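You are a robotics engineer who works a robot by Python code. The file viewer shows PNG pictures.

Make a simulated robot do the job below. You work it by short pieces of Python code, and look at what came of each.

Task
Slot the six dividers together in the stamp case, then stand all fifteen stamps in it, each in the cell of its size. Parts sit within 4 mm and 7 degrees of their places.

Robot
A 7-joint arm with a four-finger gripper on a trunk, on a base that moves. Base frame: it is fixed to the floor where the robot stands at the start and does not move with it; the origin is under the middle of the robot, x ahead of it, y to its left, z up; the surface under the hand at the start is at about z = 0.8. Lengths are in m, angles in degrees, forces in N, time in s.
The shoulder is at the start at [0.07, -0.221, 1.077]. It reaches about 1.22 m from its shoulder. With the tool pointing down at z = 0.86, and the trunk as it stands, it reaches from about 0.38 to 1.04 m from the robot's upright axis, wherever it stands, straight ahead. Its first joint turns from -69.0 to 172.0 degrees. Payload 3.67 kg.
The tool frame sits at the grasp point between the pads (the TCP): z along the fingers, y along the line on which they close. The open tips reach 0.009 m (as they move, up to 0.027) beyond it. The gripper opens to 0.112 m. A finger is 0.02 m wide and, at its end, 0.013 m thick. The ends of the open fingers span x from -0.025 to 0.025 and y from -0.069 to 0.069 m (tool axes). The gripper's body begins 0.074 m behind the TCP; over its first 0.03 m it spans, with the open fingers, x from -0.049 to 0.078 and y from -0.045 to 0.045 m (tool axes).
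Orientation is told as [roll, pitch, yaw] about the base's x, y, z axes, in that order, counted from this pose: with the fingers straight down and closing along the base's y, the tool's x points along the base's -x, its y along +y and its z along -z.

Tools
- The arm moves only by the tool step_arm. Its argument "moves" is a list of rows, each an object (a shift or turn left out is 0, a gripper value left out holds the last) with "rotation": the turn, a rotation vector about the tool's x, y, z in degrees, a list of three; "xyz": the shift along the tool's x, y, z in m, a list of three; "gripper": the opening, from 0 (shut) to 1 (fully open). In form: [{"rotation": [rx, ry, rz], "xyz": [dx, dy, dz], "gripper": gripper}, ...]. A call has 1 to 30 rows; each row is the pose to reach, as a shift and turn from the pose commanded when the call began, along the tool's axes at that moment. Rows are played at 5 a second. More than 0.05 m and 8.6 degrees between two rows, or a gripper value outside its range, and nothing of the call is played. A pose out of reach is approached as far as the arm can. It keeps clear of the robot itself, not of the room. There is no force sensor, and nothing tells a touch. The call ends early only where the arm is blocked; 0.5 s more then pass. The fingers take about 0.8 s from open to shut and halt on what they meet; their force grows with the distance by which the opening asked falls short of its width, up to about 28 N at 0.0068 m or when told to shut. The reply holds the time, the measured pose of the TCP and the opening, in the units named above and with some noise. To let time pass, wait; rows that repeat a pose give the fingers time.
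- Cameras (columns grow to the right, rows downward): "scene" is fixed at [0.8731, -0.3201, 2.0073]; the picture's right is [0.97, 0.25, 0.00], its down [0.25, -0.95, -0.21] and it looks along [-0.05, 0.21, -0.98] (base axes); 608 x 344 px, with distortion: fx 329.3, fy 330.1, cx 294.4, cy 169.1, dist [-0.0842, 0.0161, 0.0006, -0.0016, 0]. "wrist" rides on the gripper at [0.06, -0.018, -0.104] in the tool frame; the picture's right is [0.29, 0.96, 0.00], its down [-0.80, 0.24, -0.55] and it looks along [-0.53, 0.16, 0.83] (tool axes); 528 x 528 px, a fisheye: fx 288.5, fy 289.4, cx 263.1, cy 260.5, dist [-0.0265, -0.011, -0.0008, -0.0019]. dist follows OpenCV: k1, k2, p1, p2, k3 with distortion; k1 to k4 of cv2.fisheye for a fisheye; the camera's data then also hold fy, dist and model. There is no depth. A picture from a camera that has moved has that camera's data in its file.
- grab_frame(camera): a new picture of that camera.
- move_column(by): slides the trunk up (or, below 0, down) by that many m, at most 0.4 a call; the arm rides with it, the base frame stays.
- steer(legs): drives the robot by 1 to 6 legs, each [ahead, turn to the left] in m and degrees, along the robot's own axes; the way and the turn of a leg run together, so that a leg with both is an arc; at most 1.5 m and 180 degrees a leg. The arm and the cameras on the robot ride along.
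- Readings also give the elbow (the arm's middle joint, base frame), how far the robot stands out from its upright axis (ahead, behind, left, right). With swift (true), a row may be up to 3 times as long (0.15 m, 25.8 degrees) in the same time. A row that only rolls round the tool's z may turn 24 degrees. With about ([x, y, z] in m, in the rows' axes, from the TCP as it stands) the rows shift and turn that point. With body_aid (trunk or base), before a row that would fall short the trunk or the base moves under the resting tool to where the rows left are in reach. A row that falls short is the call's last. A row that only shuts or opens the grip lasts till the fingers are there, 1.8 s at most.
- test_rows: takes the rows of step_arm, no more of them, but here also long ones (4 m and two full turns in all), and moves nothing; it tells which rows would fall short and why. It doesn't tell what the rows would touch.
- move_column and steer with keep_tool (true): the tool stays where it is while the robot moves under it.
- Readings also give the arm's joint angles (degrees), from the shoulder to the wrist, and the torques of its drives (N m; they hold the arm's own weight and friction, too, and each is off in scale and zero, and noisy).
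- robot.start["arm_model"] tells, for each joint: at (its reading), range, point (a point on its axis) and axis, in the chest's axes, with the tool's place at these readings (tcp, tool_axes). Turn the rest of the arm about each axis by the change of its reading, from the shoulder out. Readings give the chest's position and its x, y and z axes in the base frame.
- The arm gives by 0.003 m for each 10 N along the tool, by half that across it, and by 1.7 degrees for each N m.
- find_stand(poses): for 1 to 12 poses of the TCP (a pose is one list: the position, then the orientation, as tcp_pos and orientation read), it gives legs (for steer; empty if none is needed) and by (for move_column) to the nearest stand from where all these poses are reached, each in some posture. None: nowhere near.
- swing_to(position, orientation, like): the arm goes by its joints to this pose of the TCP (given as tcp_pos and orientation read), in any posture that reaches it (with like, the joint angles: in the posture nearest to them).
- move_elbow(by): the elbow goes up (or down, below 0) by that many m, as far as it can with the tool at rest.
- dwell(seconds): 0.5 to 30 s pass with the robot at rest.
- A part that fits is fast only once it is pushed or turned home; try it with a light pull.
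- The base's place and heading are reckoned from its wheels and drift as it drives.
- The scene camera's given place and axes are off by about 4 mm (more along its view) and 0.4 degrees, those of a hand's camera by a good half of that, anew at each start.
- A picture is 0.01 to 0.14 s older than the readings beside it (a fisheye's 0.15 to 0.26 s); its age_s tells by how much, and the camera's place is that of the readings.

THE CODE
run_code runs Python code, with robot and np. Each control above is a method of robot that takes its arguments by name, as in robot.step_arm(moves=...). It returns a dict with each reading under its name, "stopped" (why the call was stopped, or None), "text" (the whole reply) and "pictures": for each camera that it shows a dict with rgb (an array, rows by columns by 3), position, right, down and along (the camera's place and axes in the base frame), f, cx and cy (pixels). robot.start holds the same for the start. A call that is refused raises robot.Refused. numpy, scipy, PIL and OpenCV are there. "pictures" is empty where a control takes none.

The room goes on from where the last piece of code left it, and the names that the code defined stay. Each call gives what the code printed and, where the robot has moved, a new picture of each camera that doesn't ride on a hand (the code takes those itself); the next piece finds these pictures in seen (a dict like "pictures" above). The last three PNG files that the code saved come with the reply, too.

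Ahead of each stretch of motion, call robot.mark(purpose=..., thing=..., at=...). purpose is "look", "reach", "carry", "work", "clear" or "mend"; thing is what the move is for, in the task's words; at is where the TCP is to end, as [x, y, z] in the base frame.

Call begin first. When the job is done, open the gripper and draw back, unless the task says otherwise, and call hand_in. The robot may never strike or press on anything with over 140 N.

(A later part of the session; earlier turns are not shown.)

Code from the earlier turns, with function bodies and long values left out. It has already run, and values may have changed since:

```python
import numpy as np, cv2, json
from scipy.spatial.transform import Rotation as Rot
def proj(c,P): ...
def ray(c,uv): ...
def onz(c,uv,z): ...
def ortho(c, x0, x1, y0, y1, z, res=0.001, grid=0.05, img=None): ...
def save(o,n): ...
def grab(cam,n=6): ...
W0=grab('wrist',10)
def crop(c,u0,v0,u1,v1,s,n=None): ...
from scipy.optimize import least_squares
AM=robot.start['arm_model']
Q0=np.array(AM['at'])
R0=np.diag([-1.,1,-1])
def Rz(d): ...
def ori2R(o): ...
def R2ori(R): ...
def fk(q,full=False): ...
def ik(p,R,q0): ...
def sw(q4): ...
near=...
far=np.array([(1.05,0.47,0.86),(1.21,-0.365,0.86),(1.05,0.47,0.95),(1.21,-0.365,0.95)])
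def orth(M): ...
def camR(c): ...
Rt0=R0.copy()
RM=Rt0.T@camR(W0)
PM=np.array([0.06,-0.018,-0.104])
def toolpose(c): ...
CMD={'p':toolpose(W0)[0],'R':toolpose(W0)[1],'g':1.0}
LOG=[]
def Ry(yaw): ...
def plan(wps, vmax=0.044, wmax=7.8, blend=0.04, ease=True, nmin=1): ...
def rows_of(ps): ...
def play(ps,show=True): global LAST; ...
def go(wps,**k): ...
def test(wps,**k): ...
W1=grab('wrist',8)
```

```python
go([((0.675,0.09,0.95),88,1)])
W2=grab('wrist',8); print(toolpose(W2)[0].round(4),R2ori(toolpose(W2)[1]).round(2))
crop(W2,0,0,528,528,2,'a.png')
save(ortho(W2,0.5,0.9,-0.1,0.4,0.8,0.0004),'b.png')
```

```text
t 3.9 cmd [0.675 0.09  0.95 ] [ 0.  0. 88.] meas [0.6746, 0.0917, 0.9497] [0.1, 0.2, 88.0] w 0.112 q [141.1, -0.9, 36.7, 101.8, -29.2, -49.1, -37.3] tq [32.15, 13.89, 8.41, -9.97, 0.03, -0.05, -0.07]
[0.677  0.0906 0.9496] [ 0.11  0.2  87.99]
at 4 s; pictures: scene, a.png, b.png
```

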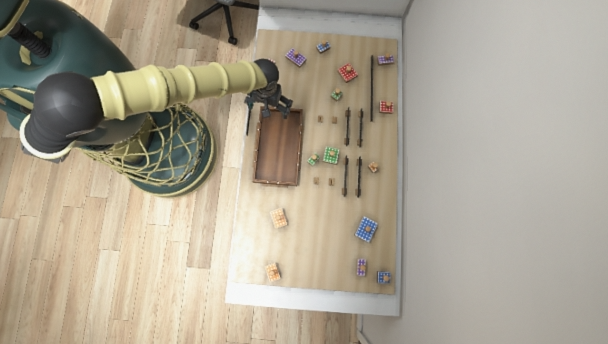

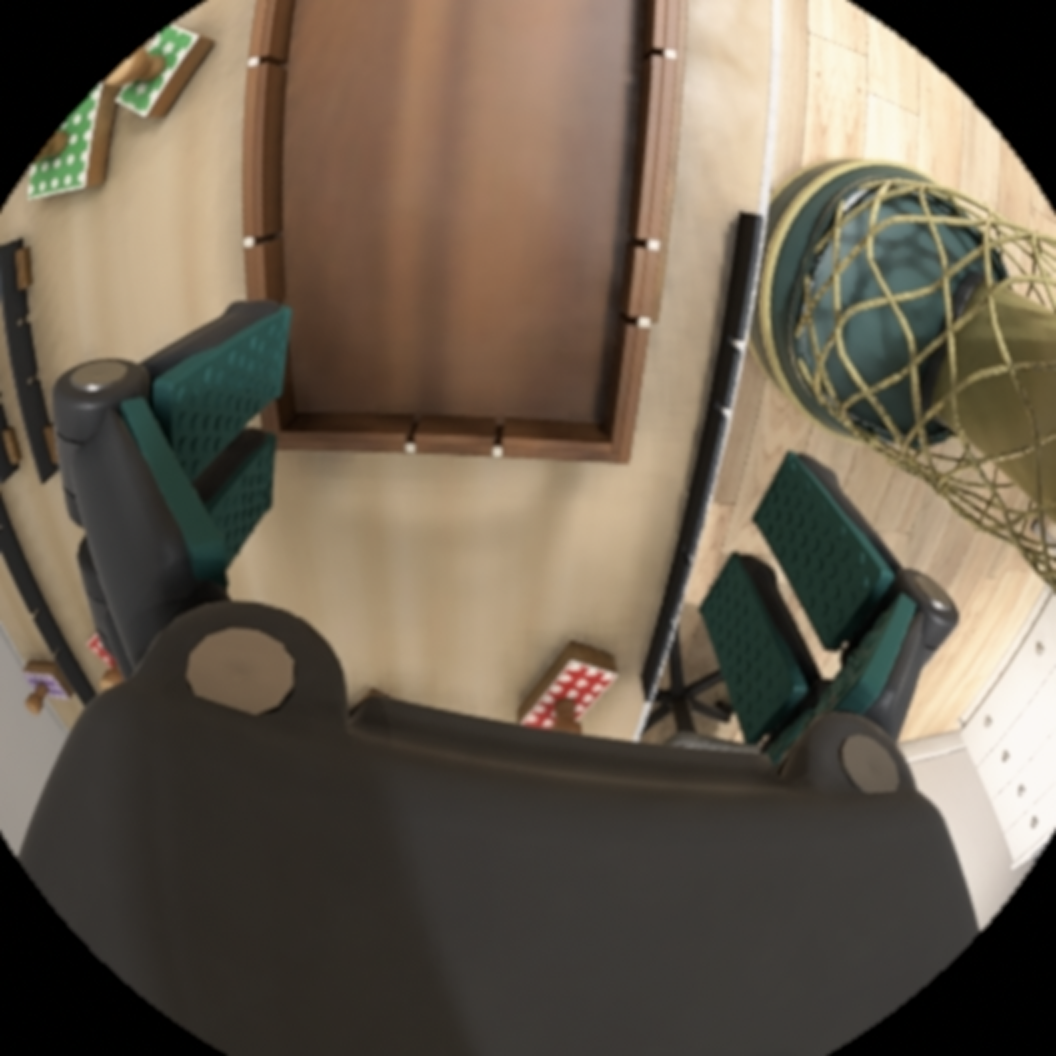

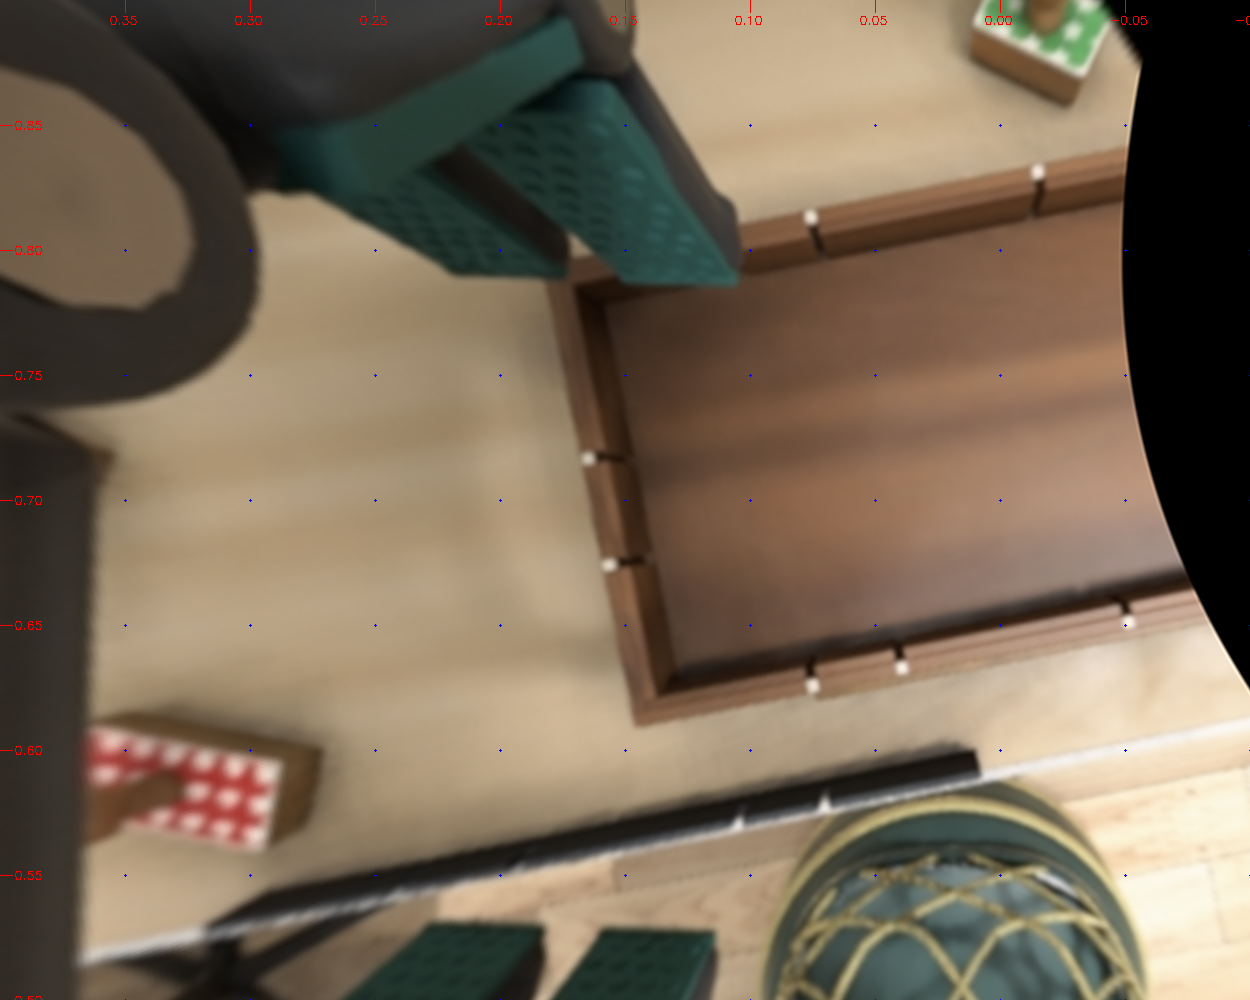

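```python
def blob(c,uv,r=4):
    img=c['rgb'].astype(float).min(2); u,v=uv
    for it in range(3):
        u0,v0=int(round(u)),int(round(v)); sub=img[v0-r:v0+r+1,u0-r:u0+r+1]
        thr=sub.max()-0.4*(sub.max()-np.percentile(sub,50)); 
        w=np.clip(sub-thr,0,None); n,lab=cv2.connectedComponents((w>0).astype(np.uint8)); k=lab.flat[np.argmax(sub)]; w=w*(lab==k)
        yy,xx=np.mgrid[v0-r:v0+r+1,u0-r:u0+r+1]; u,v=(w*xx).sum()/w.sum(),(w*yy).sum()/w.sum()
    return np.array([u,v])
# dots: N0..N3 near wall from -y to +y, F0..F3 far wall, R0,R1 at -y end (near,far), L0,L1 at +y end
OBS=[]
def addobs(name,c,d,s=2,r=3):
    for k,uv in d.items():
        g=(np.array(uv,float)+.5)/s-.5; b=blob(c,g,r); OBS.append((name,k,b)); 
VIEWS={'W0':W0,'W1':W1,'W2':W2}
addobs('W0',W0,{'N0':(863,429),'N1':(905,440),'N2':(969,456),'N3':(990,461),'R0':(756,483),'R1':(741,527)})
addobs('W1',W1,{'N0':(671,272),'N1':(722,350),'R0':(464,216),'R1':(398,272),'F0':(401,473),'F1':(460,530),'F2':(553,619),'F3':(584,648)})
addobs('W2',W2,{'N1':(670,53),'N2':(654,244),'N3':(644,322),'F1':(254,61),'F2':(248,242),'L1':(410,447),'L0':(497,451)})
def tri(obs):
    A=np.zeros((3,3));b=np.zeros(3)
    for c,uv in obs:
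        d=ray(c,uv)[0]; M=np.eye(3)-np.outer(d,d); A+=M; b+=M@c['position']
    P=np.linalg.solve(A,b); return P,[np.round(proj(c,P)-uv,2) for c,uv in obs]
for k in sorted({o[1] for o in OBS}):
    ob=[(VIEWS[n],uv) for n,kk,uv in OBS if kk==k]
    if len(ob)>1: P,e=tri(ob); print(k,P.round(4),e)
    else: print(k,onz(ob[0][0],ob[0][1],0.83).round(4))
crop(W2,300,90,400,360,5,'a.png')
crop(W2,180,190,330,250,8,'b.png')
```

```text
F0 [[ 0.8215 -0.0547  0.83  ]]
F1 [ 0.8151 -0.0099  0.8285] [array([-0.53,  0.5 ]), array([ 0.9 , -0.06])]
F2 [0.8002 0.0709 0.8275] [array([-0.04,  0.03]), array([0.06, 0.  ])]
F3 [[0.7934 0.1    0.83  ]]
L0 [[0.6764 0.1418 0.83  ]]
L1 [[0.7138 0.1491 0.83  ]]
N0 [ 0.6618 -0.0836  0.8327] [array([-0.84,  0.41]), array([1.67, 0.28])]
N1 [ 0.6548 -0.0407  0.8324] [array([-1.04,  0.69]), array([0.48, 0.52]), array([2.07, 1.  ])]
N2 [0.6395 0.0386 0.8324] [array([-0.48,  0.37]), array([1.25, 0.9 ])]
N3 [0.6337 0.0695 0.8321] [array([-0.3 ,  0.19]), array([0.74, 0.58])]
R0 [ 0.7284 -0.1458  0.8339] [array([-0.76,  0.74]), array([ 1.87, -0.21])]
R1 [ 0.7648 -0.1392  0.8349] [array([-0.67,  0.8 ]), array([ 1.78, -0.39])]
at 4 s; pictures: a.png, b.png
```

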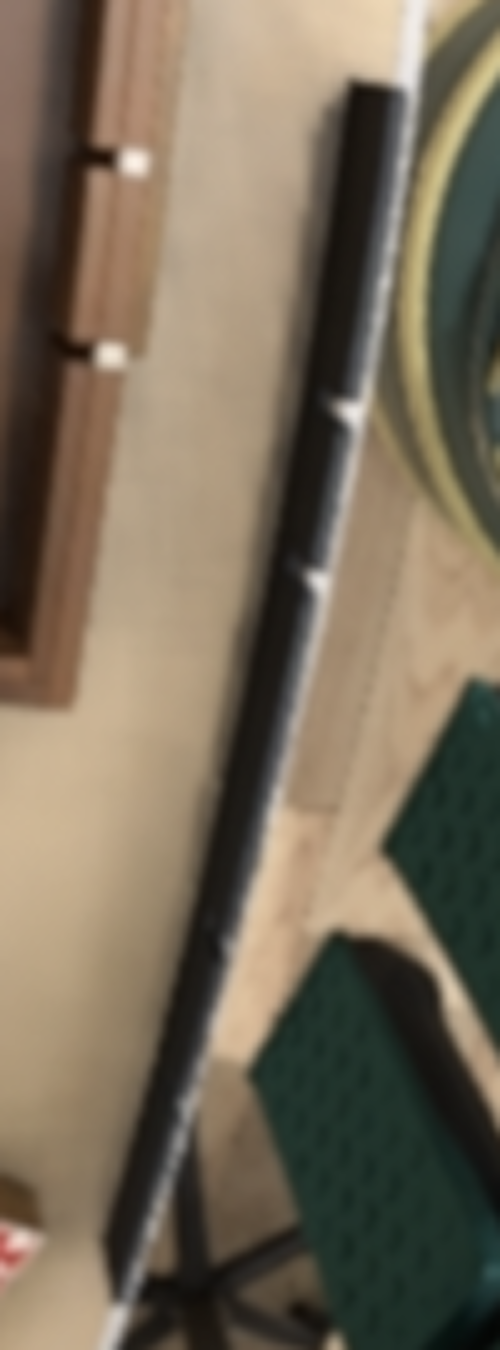

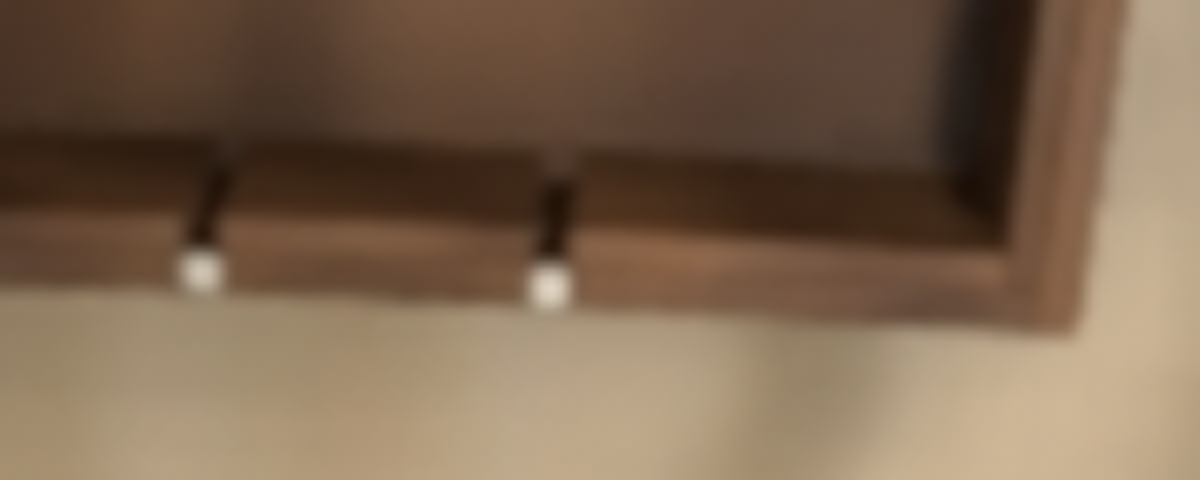

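```python
CAL=np.zeros(6)
def cc(c,cal=None):
    cal=CAL if cal is None else cal
    R=camR(c); R2=R@Rot.from_rotvec(np.radians(cal[:3])).as_matrix()
    d=dict(c); d['position']=c['position']+R@(cal[3:]/1000); d['right'],d['down'],d['along']=R2.T; return d
# case params: cx,cy,th,z,Ha,Hb,u0..u3 (along b),v0,v1 (along a)
CP=np.array([0.722,0.0,10.4,0.83,0.079,0.15,-0.072,-0.028,0.053,0.084,-0.02,0.018])
def c2w(ab,cp=None):
    cp=CP if cp is None else cp
    ab=np.asarray(ab,float); return ab@Rz(cp[2]).T+np.array([cp[0],cp[1],0])
def w2c(P,cp=None):
    cp=CP if cp is None else cp
    return (np.asarray(P,float)-np.array([cp[0],cp[1],0]))@Rz(cp[2])
def dot(k,cp):
    i=int(k[1]); z=cp[3]
    ab={'N':lambda:(-cp[4],cp[6+i],z),'F':lambda:(cp[4],cp[6+i],z),'R':lambda:(cp[10+i],-cp[5],z),'L':lambda:(cp[10+i],cp[5],z)}[k[0]]()
    return c2w(ab,cp)
def ba():
    global CP,CAL
    def f(x):
        cs={n:cc(VIEWS[n],x[12:18]) for n in {o[0] for o in OBS}}
        r=[(proj(cs[n],dot(k,x[:12]))-uv)/0.15 for n,k,uv in OBS]
        return np.r_[np.ravel(r),x[12:15]/0.25,x[15:18]/2.3]
    s=least_squares(f,np.r_[CP,CAL],x_scale=np.r_[[1e-3]*2,0.1,[1e-3]*9,[.1]*3,[1]*3]); CP,CAL=s.x[:12],s.x[12:]
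    sd=np.sqrt(np.diag(np.linalg.inv(s.jac.T@s.jac)))
    print('CP',CP.round(4),'\nCAL',CAL.round(2),'\nsd',sd.round(4),'rms px',np.sqrt(np.mean(s.fun[:-6]**2))*0.15)
    return s
s=ba()
for o,r in zip(OBS,s.fun[:-6].reshape(-1,2)*0.15): print(o[0],o[1],r.round(2))
```

```text
CP [ 7.1690e-01  3.2000e-03  1.1549e+01  8.4070e-01  7.7600e-02  1.3990e-01
 -6.9300e-02 -2.7400e-02  5.0100e-02  7.9700e-02 -2.5500e-02  1.1000e-02] 
CAL [-0.04 -0.18 -0.89 14.13  1.29  1.19] 
sd [1.1000e-03 6.0000e-04 1.3980e-01 2.5000e-03 3.0000e-04 6.0000e-04
 3.0000e-04 2.0000e-04 2.0000e-04 3.0000e-04 1.0000e-04 1.0000e-04
 5.3200e-02 7.8800e-02 1.1440e-01 1.0087e+00 1.3680e+00 1.9246e+00] rms px 0.3784120311132496
W0 N0 [-0.29  0.16]
W0 N1 [-0.04 -0.04]
W0 N2 [ 0.46 -0.06]
W0 N3 [ 0.57 -0.17]
W0 R0 [-0.25 -0.1 ]
W0 R1 [-0.16 -0.12]
W1 N0 [-0.42 -0.25]
W1 N1 [-0.1 -0.4]
W1 R0 [-0.23  0.03]
W1 R1 [0.14 0.4 ]
W1 F0 [0.11 0.82]
W1 F1 [-0.    0.22]
W1 F2 [0.51 0.02]
W1 F3 [ 0.27 -0.28]
W2 N1 [0.5  0.68]
W2 N2 [-0.33  0.69]
W2 N3 [-0.5  -0.21]
W2 F1 [ 0.16 -0.38]
W2 F2 [-0.51 -1.14]
W2 L1 [ 0.14 -0.14]
W2 L0 [0.18 0.14]
at 4 s; pictures: none, as the robot has not moved
```

```python
def cw(c,e):
    # extra error in world axes: rot (deg), shift (mm)
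    d=dict(c); Rw=Rot.from_rotvec(np.radians(e[:3])).as_matrix()
    for k in ('right','down','along'): d[k]=Rw@c[k]
    d['position']=c['position']+np.array(e[3:])/1000; return d
def ba2(sr=0.1,st=1.0,show=True):
    global CP,CAL,VE
    names=sorted({o[0] for o in OBS})
    def f(x):
        cs={n:cw(cc(VIEWS[n],x[12:18]),x[18+6*i:24+6*i]) for i,n in enumerate(names)}
        r=[(proj(cs[n],dot(k,x[:12]))-uv)/0.15 for n,k,uv in OBS]
        e=x[18:].reshape(-1,6)
        return np.r_[np.ravel(r),x[12:15]/0.25,x[15:18]/2.3,(e[:,:3]/sr).ravel(),(e[:,3:]/st).ravel()]
    s=least_squares(f,np.r_[CP,np.zeros(6+6*len(names))],x_scale=np.r_[[1e-3]*2,0.1,[1e-3]*9,([.1]*3+[1]*3)*(1+len(names))]); CP,CAL=s.x[:12],s.x[12:18]
    VE={n:s.x[18+6*i:24+6*i] for i,n in enumerate(names)}
    res=s.fun[:2*len(OBS)].reshape(-1,2)*0.15
    np.set_printoptions(suppress=True,linewidth=160)
    print('CP',CP.round(4),'\nCAL',CAL.round(2),'rms px',np.sqrt(np.mean(res**2)).round(3))
    for n in names: print(n,VE[n].round(2))
    if show: print([(o[0],o[1],tuple(r.round(2).tolist())) for o,r in zip(OBS,res)])
ba2(0.1,1.0); ba2(0.3,3.0)
for n in VIEWS: print(n,VIEWS[n]['position'],VIEWS[n]['right'],VIEWS[n]['along'])
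print(LAST['text'])
```

```text
CP [ 0.7259  0.0024 10.6158  0.8352  0.079   0.1431 -0.0709 -0.0278  0.0516  0.0824 -0.025   0.0122] 
CAL [ 0.06 -0.22  0.    3.48  1.37  0.93] rms px 0.107
W0 [ 0.03 -0.05  0.18  0.28 -0.27  1.08]
W1 [-0.02  0.02  0.31 -0.16  1.11 -0.11]
W2 [-0.02 -0.06 -0.51 -0.12 -0.84 -0.97]
[('W0', 'N0', (-0.13, 0.08)), ('W0', 'N1', (-0.04, -0.06)), ('W0', 'N2', (0.05, -0.05)), ('W0', 'N3', (0.16, -0.11)), ('W0', 'R0', (0.01, 0.13)), ('W0', 'R1', (0.0, -0.01)), ('W1', 'N0', (0.02, -0.06)), ('W1', 'N1', (-0.0, 0.04)), ('W1', 'R0', (-0.11, -0.02)), ('W1', 'R1', (0.0, 0.09)), ('W1', 'F0', (0.03, 0.11)), ('W1', 'F1', (-0.07, -0.12)), ('W1', 'F2', (0.18, -0.01)), ('W1', 'F3', (0.02, -0.05)), ('W2', 'N1', (0.02, 0.17)), ('W2', 'N2', (-0.08, 0.26)), ('W2', 'N3', (-0.07, -0.03)), ('W2', 'F1', (0.01, -0.06)), ('W2', 'F2', (-0.19, -0.36)), ('W2', 'L1', (0.05, 0.05)), ('W2', 'L0', (0.14, -0.05))]
CP [ 0.7272  0.0024 10.5693  0.8337  0.0794  0.144  -0.0713 -0.0279  0.052   0.0831 -0.0248  0.0126] 
CAL [ 0.05 -0.05  0.05  0.68  0.97  0.65] rms px 0.064
W0 [-0.01 -0.08  0.25  1.14 -0.68  1.07]
W1 [-0.05  0.22  0.34  0.39  1.61  0.12]
W2 [ 0.04 -0.15 -0.7  -1.53 -0.93 -1.19]
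[('W0', 'N0', (-0.04, 0.01)), ('W0', 'N1', (0.01, -0.07)), ('W0', 'N2', (-0.04, 0.02)), ('W0', 'N3', (0.06, -0.01)), ('W0', 'R0', (0.04, 0.1)), ('W0', 'R1', (-0.03, -0.06)), ('W1', 'N0', (0.08, -0.05)), ('W1', 'N1', (-0.07, 0.08)), ('W1', 'R0', (-0.04, -0.0)), ('W1', 'R1', (-0.02, 0.04)), ('W1', 'F0', (0.01, 0.01)), ('W1', 'F1', (-0.04, -0.11)), ('W1', 'F2', (0.12, 0.02)), ('W1', 'F3', (-0.03, 0.01)), ('W2', 'N1', (-0.06, 0.03)), ('W2', 'N2', (-0.02, 0.14)), ('W2', 'N3', (0.03, -0.01)), ('W2', 'F1', (-0.03, 0.02)), ('W2', 'F2', (-0.06, -0.2)), ('W2', 'L1', (0.02, 0.09)), ('W2', 'L0', (0.08, -0.09))]
W0 [ 0.5944 -0.3521  1.1625] [-0.2888  0.9574  0.    ] [ 0.5304  0.16   -0.8325]
W1 [ 0.7007 -0.1454  1.0793] [-0.8801  0.4748 -0.0002] [ 0.2631  0.4873 -0.8326]
W2 [0.6931 0.0304 1.0538] [-0.9669 -0.255   0.0028] [-0.143   0.5329 -0.834 ]
time_s: 3.9
tcp_pos: [0.6746, 0.0917, 0.9497]
orientation: [0.1, 0.2, 88.0]
gripper_width: 0.112
joint angles: [141.1, -0.9, 36.7, 101.8, -29.2, -49.1, -37.3]
joint torques: [32.15, 13.89, 8.41, -9.97, 0.03, -0.05, -0.07]
elbow: [0.4188, -0.1902, 1.4616]
joints allow a turn about the tool's z of: [70.0, -160.0]
trunk travel left (down, up): [-0.525, 0.315]
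robot x, y, heading: [-0.0004, -0.0029, 0.4]
stands out: [0.754, 0.28, 0.3, 0.3]
chest position: [0.0011, -0.0006, 1.0761]
chest axes: [[1.0, -0.0002, -0.0002], [0.0002, 1.0, 0.0003], [0.0002, -0.0003, 1.0]]
at 4 s; pictures: none, as the robot has not moved
```

```python
def V(n): return cw(cc(VIEWS[n]),VE[n])
def orthoc(c,a0,a1,b0,b1,z,res=0.0003,grid=0.01,cp=None):
    # in case axes: up=+a, left=+b
    A,B=np.meshgrid(np.arange(a1,a0,-res),np.arange(b1,b0,-res),indexing='ij')
    uv=proj(c,c2w(np.stack([A,B,np.full_like(A,z)],-1),cp)).astype(np.float32)
    o=np.ascontiguousarray(cv2.remap(c['rgb'],uv[...,0],uv[...,1],cv2.INTER_CUBIC))
    if grid:
        for i in range(int(np.ceil(a0/grid)),int(np.floor(a1/grid))+1):
            r=int(round((a1-i*grid)/res)); cv2.line(o,(0,r),(8,r),(255,0,0),1); cv2.putText(o,'%d'%round(i*grid*1000),(10,r+4),0,0.35,(255,0,0),1)
        for i in range(int(np.ceil(b0/grid)),int(np.floor(b1/grid))+1):
            q=int(round((b1-i*grid)/res)); cv2.line(o,(q,0),(q,8),(255,0,0),1); cv2.putText(o,'%d'%round(i*grid*1000),(q-12,20),0,0.35,(255,0,0),1)
    return o
def gam(o,g=0.6): return (255*(o/255.)**g).astype(np.uint8)
o=[gam(orthoc(V(n),-0.16,-0.10,0.02,0.36,z)) for n in ('W1','W2') for z in (0.80,0.825)]
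save(np.vstack(o),'a.png')
print(np.round(w2c(onz(V('W2'),[[(300+350/5),(90+80/5)],[(300+107/5),(90+1238/5)]],0.80)),4))
```

```text
[[-0.125   0.0329  0.8   ]
 [-0.1261  0.3193  0.8   ]]
at 4 s; pictures: a.png
```

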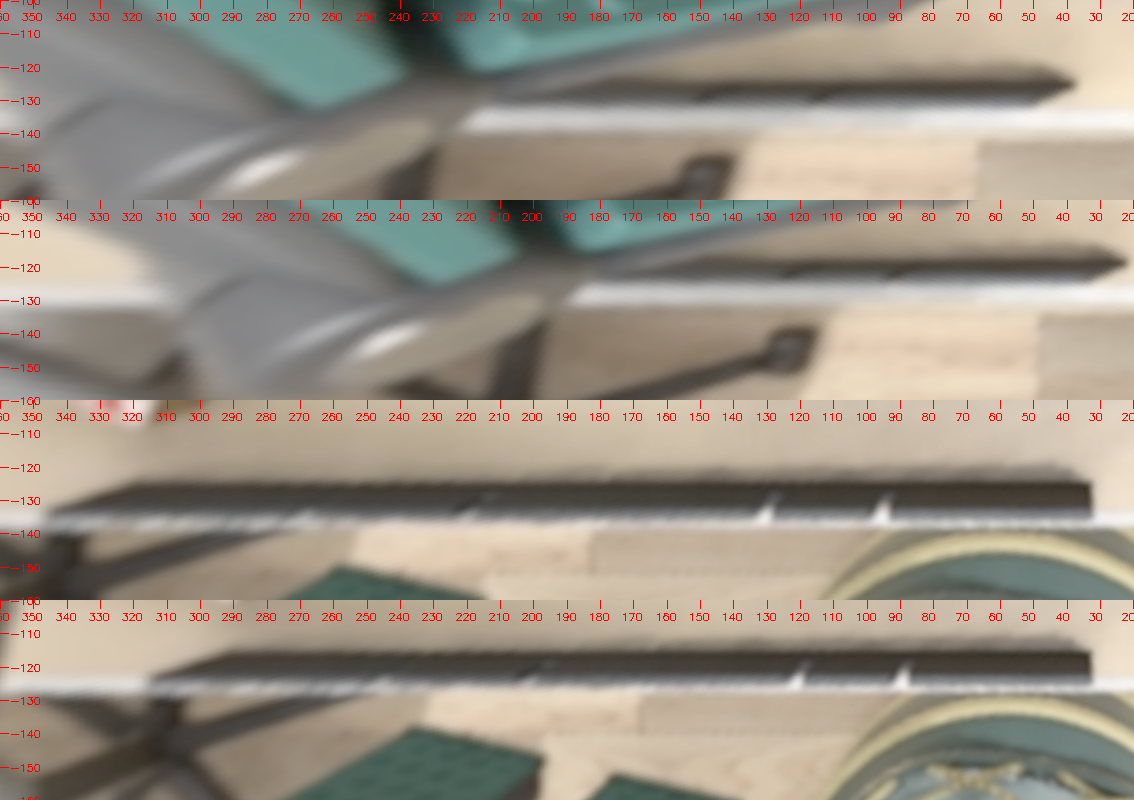

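```python
print(c2w([-0.124,0.1723,0.83]), c2w([-0.0248,0,0.83]))
def testp(wps): 
    ps=[(np.array(w[0],float),Ry(w[1]),1) for w in wps]
    print(robot.test_rows(moves=rows_of(ps))['text'])
A=(0.574,0.149,0.84); B=(0.574,0.149,0.92); C=(0.70,0,0.92); D=(0.70,0,0.84)
testp([(B,100.5),(A,100.5),(B,100.5),((0.64,0.07,0.92),10),(C,-79.5),(D,-79.5)])
testp([(B,10),(B,-79.5),(A,-79.5),(B,-79.5),((0.64,0.07,0.92),10),(C,100.5),(D,100.5)])
```

```text
[0.57365487 0.14905529 0.83      ] [ 0.7027759  -0.00212569  0.83      ]
every row is in reach
every row is in reach
at 4 s; pictures: scene
```

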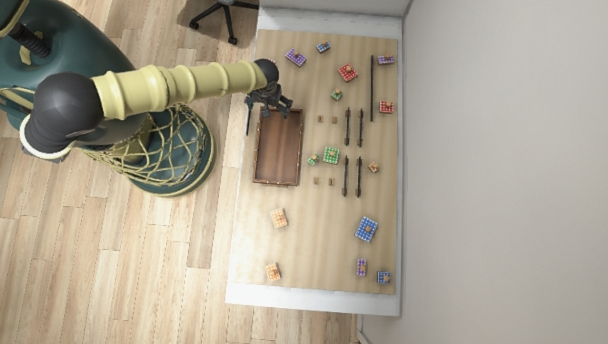

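```python
def look(name,n=8,show=True):
    c=grab('wrist',n); VIEWS[name]=c; VE[name]=np.zeros(6); c['w']=LAST['gripper_width']; c['cmd']=(CMD['p'].copy(),CMD['R'].copy())
    p,R=toolpose(c); print(name,'tool',p.round(4),R2ori(R).round(2))
    if show: crop(c,0,0,528,400,2,'w.png')
    return c
go([(c2w([-0.122,0.148,0.915]),100.6,0.45)])
look('W3')
save(gam(orthoc(V('W3'),-0.17,-0.05,0.01,0.35,0.8266)),'a.png')
```

```text
t 5.3 cmd [0.5801 0.1255 0.915 ] [  0.    0.  100.6] meas [0.578, 0.1263, 0.9136] [0.3, 0.0, 100.6] w 0.0498 q [143.1, -3.3, 41.4, 112.2, -33.1, -41.9, -38.2] tq [28.24, 17.51, 8.3, -9.47, 0.07, 0.05, 0.03]
W3 tool [0.5813 0.1253 0.914 ] [  0.15   0.19 100.73]
at 5 s; pictures: scene, w.png, a.png
```

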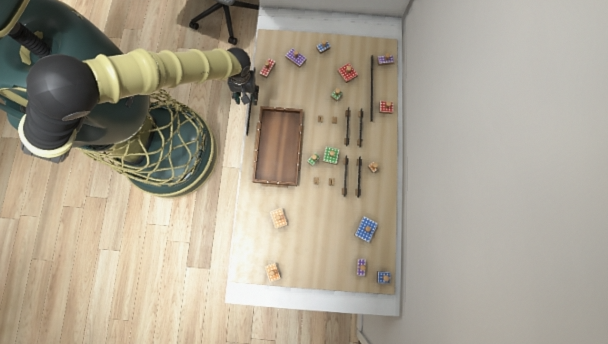

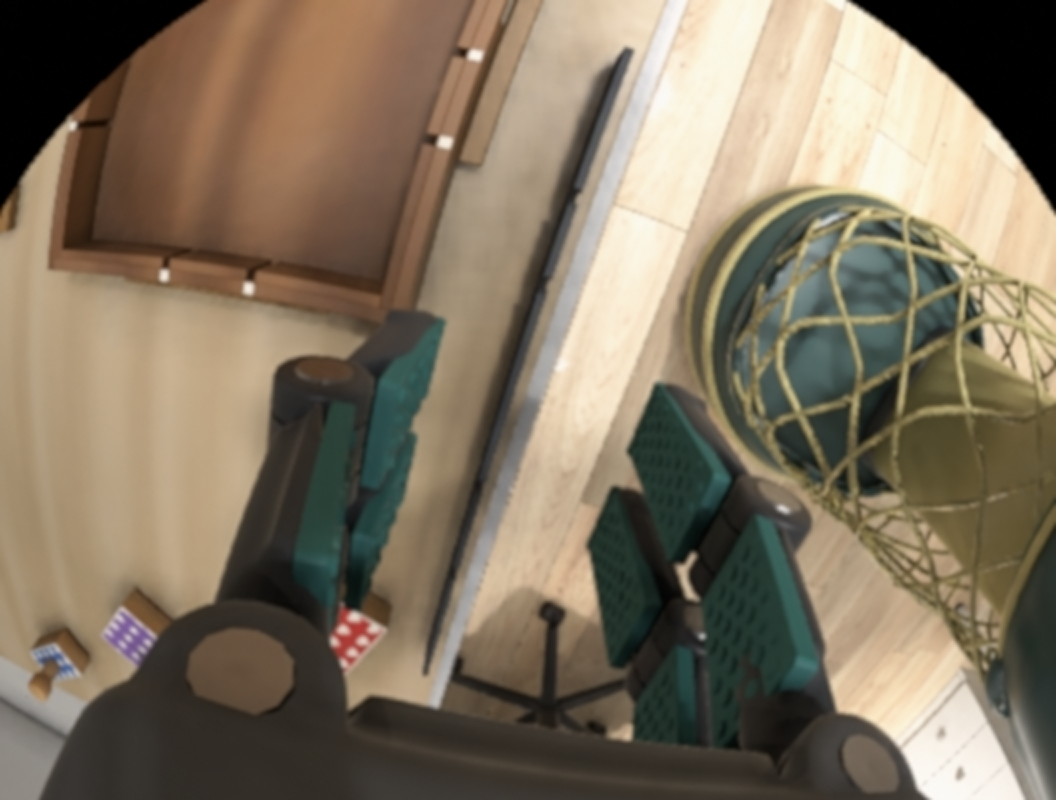

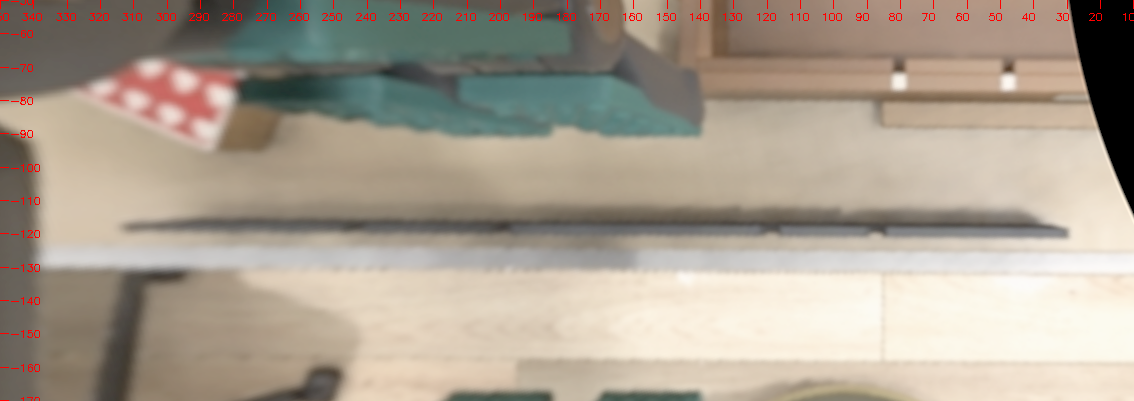

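```python
addobs('W3',VIEWS['W3'],{'N2':(474,54),'N3':(443,142),'L0':(248,288),'L1':(164,274),'F3':(72,125)},r=4)
ba2(0.3,3.0)
def toolcam(cal=None):
    d=dict(W0); d['position']=PM.copy(); d['right'],d['down'],d['along']=RM.T; return cc(d,cal)
def orthot(c,axis,val,r0,r1,res=0.0002,cal=None):
    # plane in tool axes. axis 'y': rows z, cols x ; axis 'z': rows -x, cols y
    t=toolcam(cal)
    A,B=np.meshgrid(np.arange(r0[0],r0[1],res),np.arange(r1[0],r1[1],res),indexing='ij')
    P=np.stack([B,np.full_like(A,val),A],-1) if axis=='y' else np.stack([A,B,np.full_like(A,val)],-1)
    uv=proj(t,P).astype(np.float32); o=np.ascontiguousarray(cv2.remap(c['rgb'],uv[...,0],uv[...,1],cv2.INTER_CUBIC))
    g=0.01
    for i in range(int(np.ceil(r0[0]/g)),int(np.floor(r0[1]/g))+1):
        r=int(round((i*g-r0[0])/res)); cv2.line(o,(0,r),(8,r),(255,0,0),1); cv2.putText(o,'%d'%(i*10),(10,r+4),0,0.35,(255,0,0),1)
        for j in range(int(np.ceil(r1[0]/g)),int(np.floor(r1[1]/g))+1): cv2.circle(o,(int(round((j*g-r1[0])/res)),r),1,(255,0,0),-1)
    for i in range(int(np.ceil(r1[0]/g)),int(np.floor(r1[1]/g))+1):
        q=int(round((i*g-r1[0])/res)); cv2.line(o,(q,0),(q,8),(255,0,0),1); cv2.putText(o,'%d'%(i*10),(q-10,20),0,0.35,(255,0,0),1)
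    return o
Z=np.zeros(6)
save(np.vstack([np.hstack([gam(orthot(c,'y',s*w/2,(-0.04,0.04),(-0.04,0.04),0.00015,Z)) for s in (-1,1)]) for c,w in ((W2,0.112),(VIEWS['W3'],0.0498))]),'a.png')
save(np.hstack([gam(orthot(c,'z',z,(-0.04,0.04),(-0.07,0.07),0.0002,Z)) for c,z in ((W2,0.009),(VIEWS['W3'],0.024))]),'b.png')
```

```text
CP [ 0.7277  0.0017 10.4521  0.8351  0.079   0.1433 -0.071  -0.0277  0.0518  0.0828 -0.0246  0.0125] 
CAL [ 0.05 -0.02  0.1   0.91  1.34  0.9 ] rms px 0.064
W0 [-0.02 -0.09  0.19  1.39  0.04  0.75]
W1 [-0.04  0.24  0.27  1.05  1.05  0.37]
W2 [-0.02 -0.15 -0.81 -0.23 -1.67 -0.78]
W3 [ 0.04  0.06  0.22 -2.21  0.58 -0.34]
[('W0', 'N0', (-0.03, -0.0)), ('W0', 'N1', (0.02, -0.07)), ('W0', 'N2', (-0.06, 0.02)), ('W0', 'N3', (0.06, 0.0)), ('W0', 'R0', (0.04, 0.13)), ('W0', 'R1', (-0.03, -0.07)), ('W1', 'N0', (0.1, -0.05)), ('W1', 'N1', (-0.07, 0.08)), ('W1', 'R0', (-0.06, 0.02)), ('W1', 'R1', (-0.01, 0.02)), ('W1', 'F0', (-0.0, 0.0)), ('W1', 'F1', (-0.04, -0.11)), ('W1', 'F2', (0.1, -0.0)), ('W1', 'F3', (-0.0, 0.03)), ('W2', 'N1', (-0.09, 0.04)), ('W2', 'N2', (0.01, 0.1)), ('W2', 'N3', (0.05, 0.08)), ('W2', 'F1', (-0.02, 0.01)), ('W2', 'F2', (-0.07, -0.18)), ('W2', 'L1', (0.02, 0.08)), ('W2', 'L0', (0.05, -0.13)), ('W3', 'N2', (-0.06, 0.03)), ('W3', 'N3', (0.04, -0.05)), ('W3', 'L0', (0.06, 0.1)), ('W3', 'L1', (-0.04, -0.05)), ('W3', 'F3', (0.0, -0.02))]
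at 5 s; pictures: a.png, b.png
```

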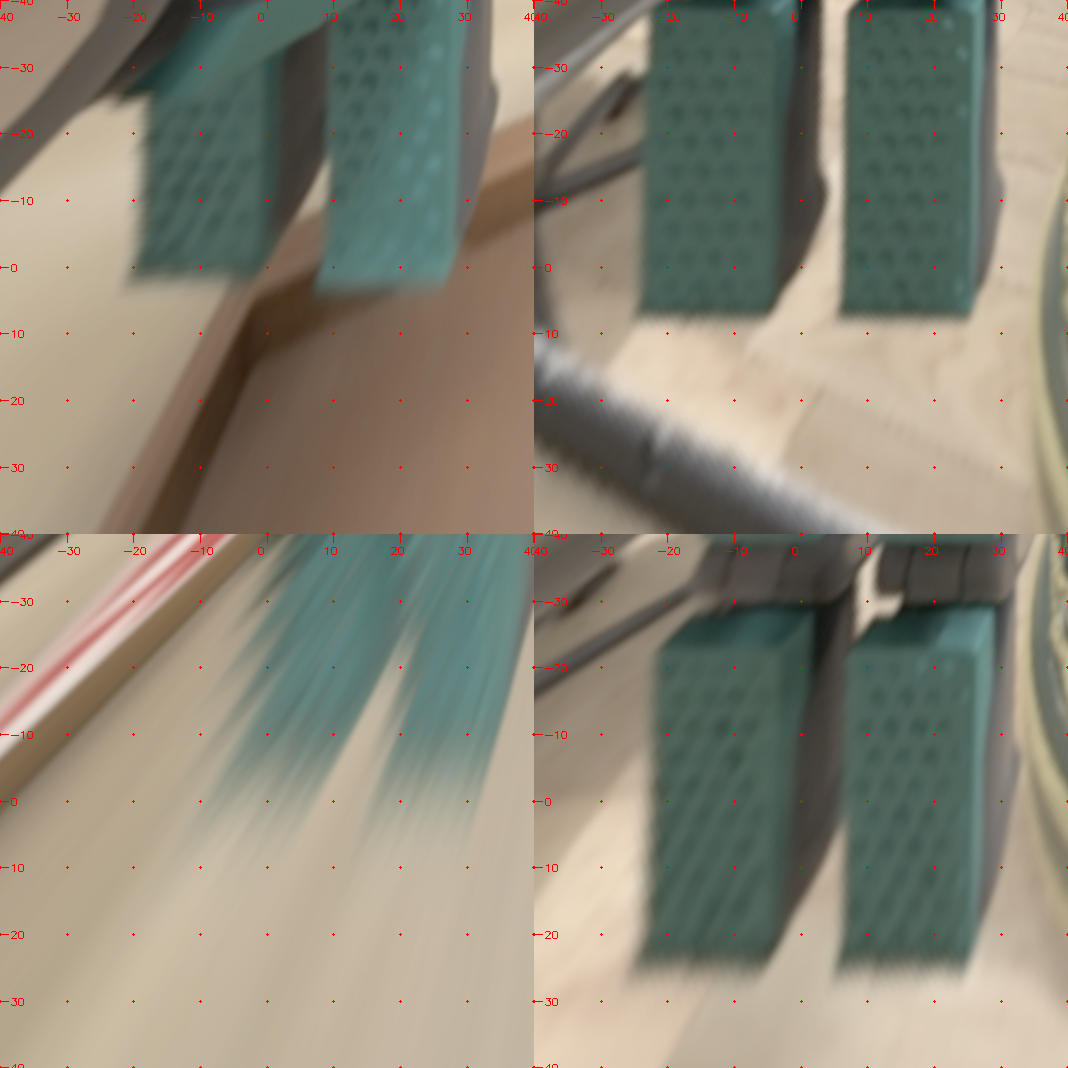

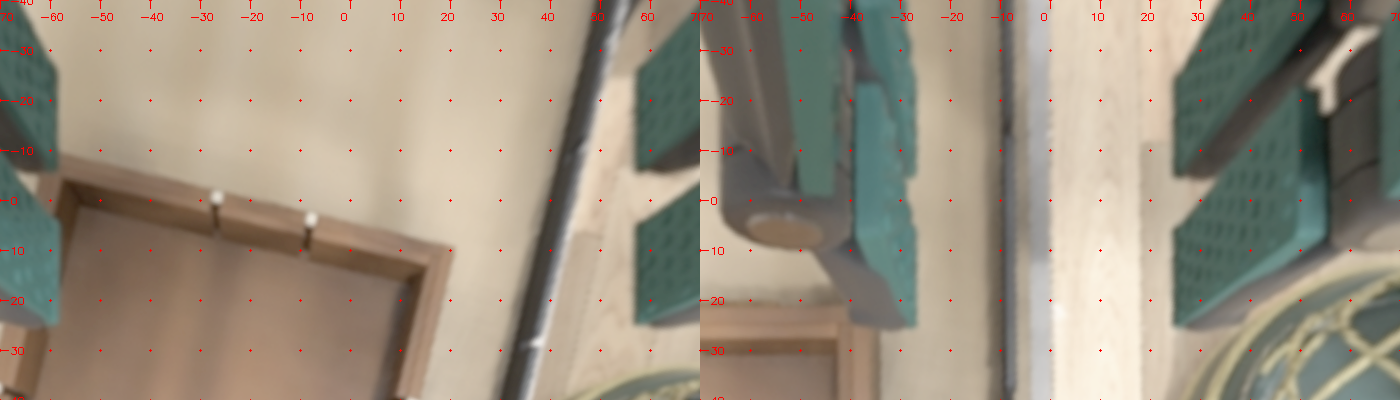

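```python
ob=[(k,uv) for n,k,uv in OBS if n=='W3']
for i in range(5):
    r=robot.grab_frame(camera='wrist'); c=r['pictures']['wrist']
    print(r['taken'],c['age_s'],c['position'],c['right'],[(blob(c,uv,4)-uv).round(2).tolist() for k,uv in ob])
print(VIEWS['W3']['position'],VIEWS['W3']['right'])
for l in LOG: 
    p,R=fk(np.array(l[4])); print((p+[0.001,-0.0007,1.076]).round(4),R2ori(R).round(2),l[2],l[3])
```

```text
0.174 [0.6104 0.0701 1.0182] [-0.8869 -0.4619  0.0035] [[-0.01, 0.01], [0.01, -0.02], [0.0, 0.01], [0.0, 0.01], [0.02, 0.01]]
 0.174 [0.6104 0.0701 1.0182] [-0.8869 -0.4619  0.0035] [[-0.05, -0.0], [0.0, -0.01], [0.01, -0.0], [0.01, -0.0], [0.01, -0.01]]
 0.174 [0.6104 0.0701 1.0182] [-0.8869 -0.4619  0.0035] [[-0.01, -0.01], [0.01, 0.01], [0.01, 0.02], [-0.02, 0.01], [0.03, 0.02]]
 0.174 [0.6104 0.0701 1.0182] [-0.8869 -0.4619  0.0035] [[0.0, -0.02], [0.01, 0.01], [0.01, -0.0], [0.01, 0.01], [0.01, -0.0]]
 0.174 [0.6104 0.0701 1.0182] [-0.8869 -0.4619  0.0035] [[0.04, 0.01], [0.01, -0.01], [0.01, -0.0], [0.01, 0.01], [0.02, -0.01]]
[0.6104 0.0701 1.0182] [-0.8869 -0.4619  0.0035]
[ 0.7291 -0.0882  0.9752] [-0.1   0.07 44.97] [0.7278, -0.0889, 0.9758] [0.0, 0.0, 44.9]
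[0.6753 0.0912 0.9483] [ 0.12  0.34 88.04] [0.6746, 0.0917, 0.9497] [0.1, 0.2, 88.0]
[0.5794 0.1255 0.9141] [  0.1    0.22 100.68] [0.578, 0.1263, 0.9136] [0.3, 0.0, 100.6]
at 5 s; pictures: none, as the robot has not moved
```

```python
r=robot.dwell(seconds=0.5); print(r['time_s'],r['tcp_pos'],r['orientation'],r['joint angles'])
c=grab('wrist',4)
print(c['age_s'],c['position'],c['right'],[(blob(c,uv,4)-uv).round(2).tolist() for k,uv in ob])
```

```text
5.8 [0.5779, 0.1261, 0.9137] [0.3, 0.0, 100.6] [143.1, -3.2, 41.4, 112.2, -33.1, -41.9, -38.2]
0.186 [0.6104 0.0699 1.0182] [-0.8871 -0.4614  0.0038] [[1.48, -0.73], [1.48, -0.63], [0.87, -0.54], [0.57, -0.66], [0.31, -0.51]]
at 6 s; pictures: scene
```

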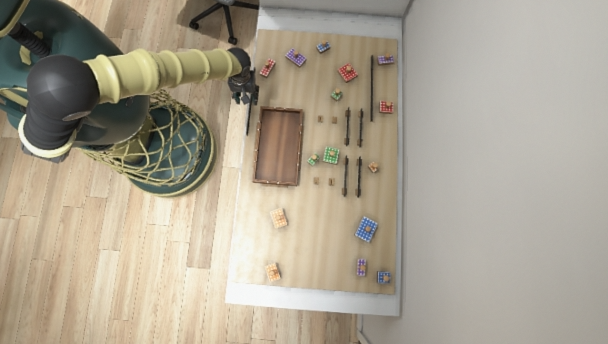

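```python
c=look('W4',show=False)
for k,uv in ob: OBS.append(('W4',k,blob(c,uv,4)))
SIG={'W1':(0.5,3),'W2':(0.5,3),'W3':(0.5,3)}
def ba2(show=False,dflt=(0.05,0.3)):
    global CP,CAL
    names=sorted({o[0] for o in OBS}); sg=np.array([[SIG.get(n,dflt)[0]]*3+[SIG.get(n,dflt)[1]]*3 for n in names])
    def f(x):
        cs={n:cw(cc(VIEWS[n],x[12:18]),x[18+6*i:24+6*i]) for i,n in enumerate(names)}
        r=[(proj(cs[n],dot(k,x[:12]))-uv)/0.1 for n,k,uv in OBS]
        e=x[18:].reshape(-1,6)
        return np.r_[np.ravel(r),x[12:15]/0.25,x[15:18]/1.5,(e/sg).ravel()]
    s=least_squares(f,np.r_[CP,np.zeros(6+6*len(names))],x_scale=np.r_[[1e-3]*2,0.1,[1e-3]*9,([.1]*3+[1]*3)*(1+len(names))]); CP,CAL=s.x[:12],s.x[12:18]
    for i,n in enumerate(names): VE[n]=s.x[18+6*i:24+6*i]
    res=s.fun[:2*len(OBS)].reshape(-1,2)*0.1
    print('CP',CP.round(4),'\nCAL',CAL.round(2),'rms px',np.sqrt(np.mean(res**2)).round(3))
    for n in names: print(n,VE[n].round(2))
ba2()
save(np.vstack([gam(orthoc(V(n),-0.14,-0.105,0.02,0.33,z,0.00025)) for z in (0.825,0.83) for n in ('W2','W3','W4')]),'a.png')
```

```text
W4 tool [0.5813 0.1252 0.9141] [  0.18   0.16 100.69]
CP [ 0.7276 -0.0001 10.1098  0.8368  0.0786  0.1426 -0.0706 -0.0275  0.0515  0.0825 -0.0244  0.0125] 
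CAL [-0.12 -0.06  0.22  1.2   1.22  0.82] rms px 0.061
W0 [-0.   -0.01  0.01  0.04  0.02  0.04]
W1 [-0.14  0.46  0.1   1.45 -0.19  0.76]
W2 [-0.19 -0.19 -1.05  0.44 -3.13 -0.32]
W3 [ 0.   -0.05 -0.   -0.98 -0.87  0.22]
W4 [-0.    0.01 -0.01 -0.05  0.02 -0.05]
at 6 s; pictures: a.png
```

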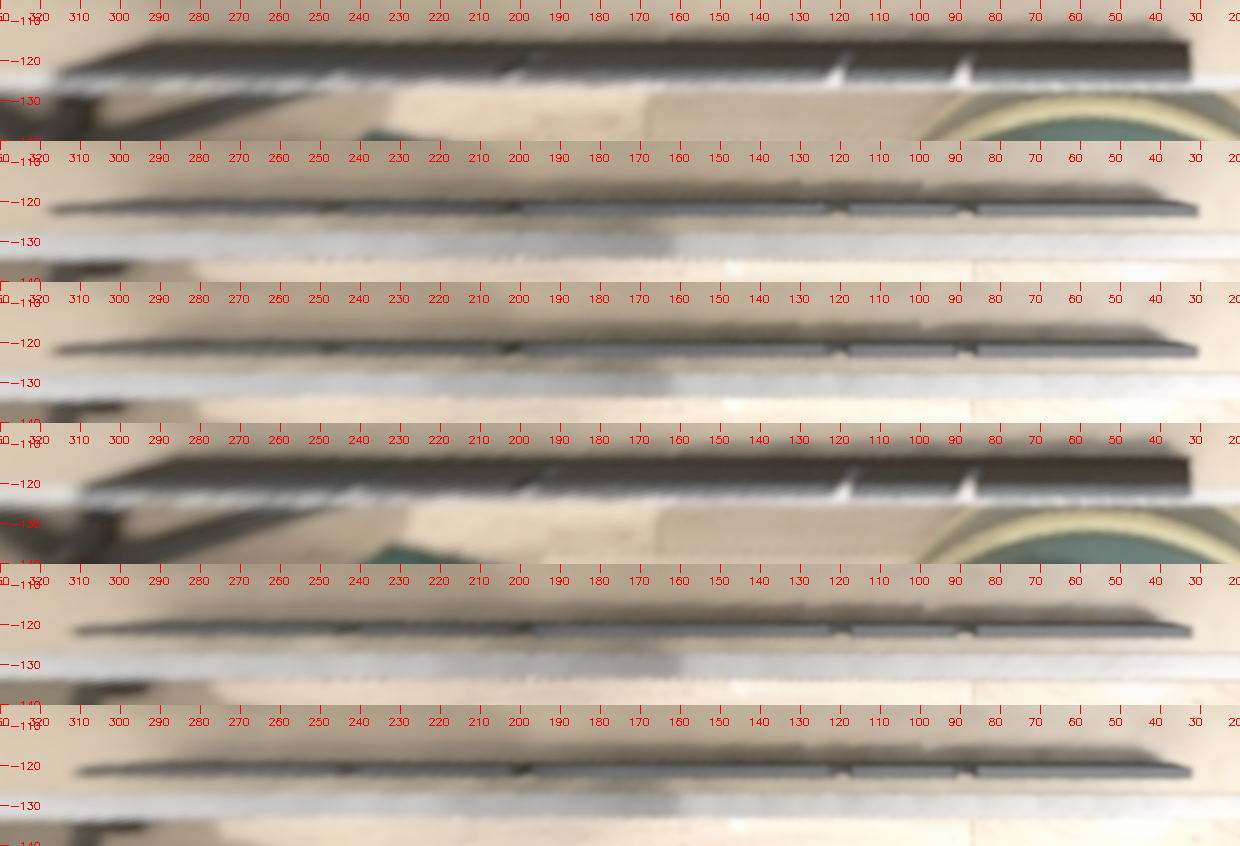

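```python
def hp(o,s1=1.5,s2=12):
    g=np.log(o.astype(np.float32).mean(2)+5); return cv2.GaussianBlur(g,(0,0),s1)-cv2.GaussianBlur(g,(0,0),s2)
def sweep(ns,a0,a1,b0,b1,zs):
    out=[]
    for z in zs:
        ims=[hp(orthoc(V(n),a0-.01,a1+.01,b0-.01,b1+.01,z,0.0005,0),2,8)[20:-20,20:-20] for n in ns]
        out.append(np.corrcoef(ims[0].ravel(),ims[1].ravel())[0,1])
    i=np.argmax(out); return round(zs[i],4),round(out[i],2)
zs=np.arange(0.79,0.84,0.0005)
print('floor',sweep(('W2','W4'),-0.05,0.04,0.05,0.11,zs),sweep(('W1','W4'),-0.01,0.045,0.05,0.10,zs),sweep(('W1','W2'),-0.04,0.045,-0.02,0.05,zs),sweep(('W0','W1'),-0.05,-0.01,-0.05,0.08,zs))
print('table',sweep(('W2','W4'),-0.03,0.03,0.18,0.30,zs),sweep(('W0','W1'),-0.08,0.02,-0.25,-0.18,zs))
# vertical plane through the divider
def orthov(c,a,b0,b1,z0,z1,res=0.00025,cp=None,axis='a'):
    Zz,B=np.meshgrid(np.arange(z1,z0,-res),np.arange(b1,b0,-res),indexing='ij')
    P=np.stack([np.full_like(B,a),B,Zz],-1) if axis=='a' else np.stack([B,np.full_like(B,a),Zz],-1)
    uv=proj(c,c2w(P,cp)).astype(np.float32); o=np.ascontiguousarray(cv2.remap(c['rgb'],uv[...,0],uv[...,1],cv2.INTER_CUBIC)); g=.01
    for i in range(int(np.ceil(z0/g)),int(np.floor(z1/g))+1):
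        r=int(round((z1-i*g)/res)); cv2.line(o,(0,r),(8,r),(255,0,0),1); cv2.putText(o,'%d'%(i*10),(10,r+4),0,0.35,(255,0,0),1)
        for j in range(int(np.ceil(b0/g)),int(np.floor(b1/g))+1): cv2.circle(o,(int(round((b1-j*g)/res)),r),1,(255,0,0),-1)
    for i in range(int(np.ceil(b0/g)),int(np.floor(b1/g))+1):
        q=int(round((b1-i*g)/res)); cv2.line(o,(q,0),(q,8),(255,0,0),1); cv2.putText(o,'%d'%(i*10),(q-10,20),0,0.35,(255,0,0),1)
    return o
save(np.vstack([gam(orthov(V('W2'),-0.120,0.02,0.33,0.79,0.85))]+[gam(orthov(V(n),0.071,-0.155,0.155,0.79,0.85)) for n in ('W1','W2','W4')]),'a.png')
save(np.vstack([gam(orthov(V(n),0.135,-0.09,0.09,0.79,0.85,0.0002,axis='b')) for n in ('W0','W2','W4')]),'b.png')
save(gam(orthoc(V('W4'),-0.09,0.09,0.03,0.16,CP[3],0.00015)),'c.png')
```

```text
floor (np.float64(0.8135), np.float64(0.89)) (np.float64(0.8145), np.float64(0.96)) (np.float64(0.814), np.float64(0.86)) (np.float64(0.815), np.float64(0.25))
table (np.float64(0.804), np.float64(0.08)) (np.float64(0.829), np.float64(0.2))
at 6 s; pictures: a.png, b.png, c.png
```

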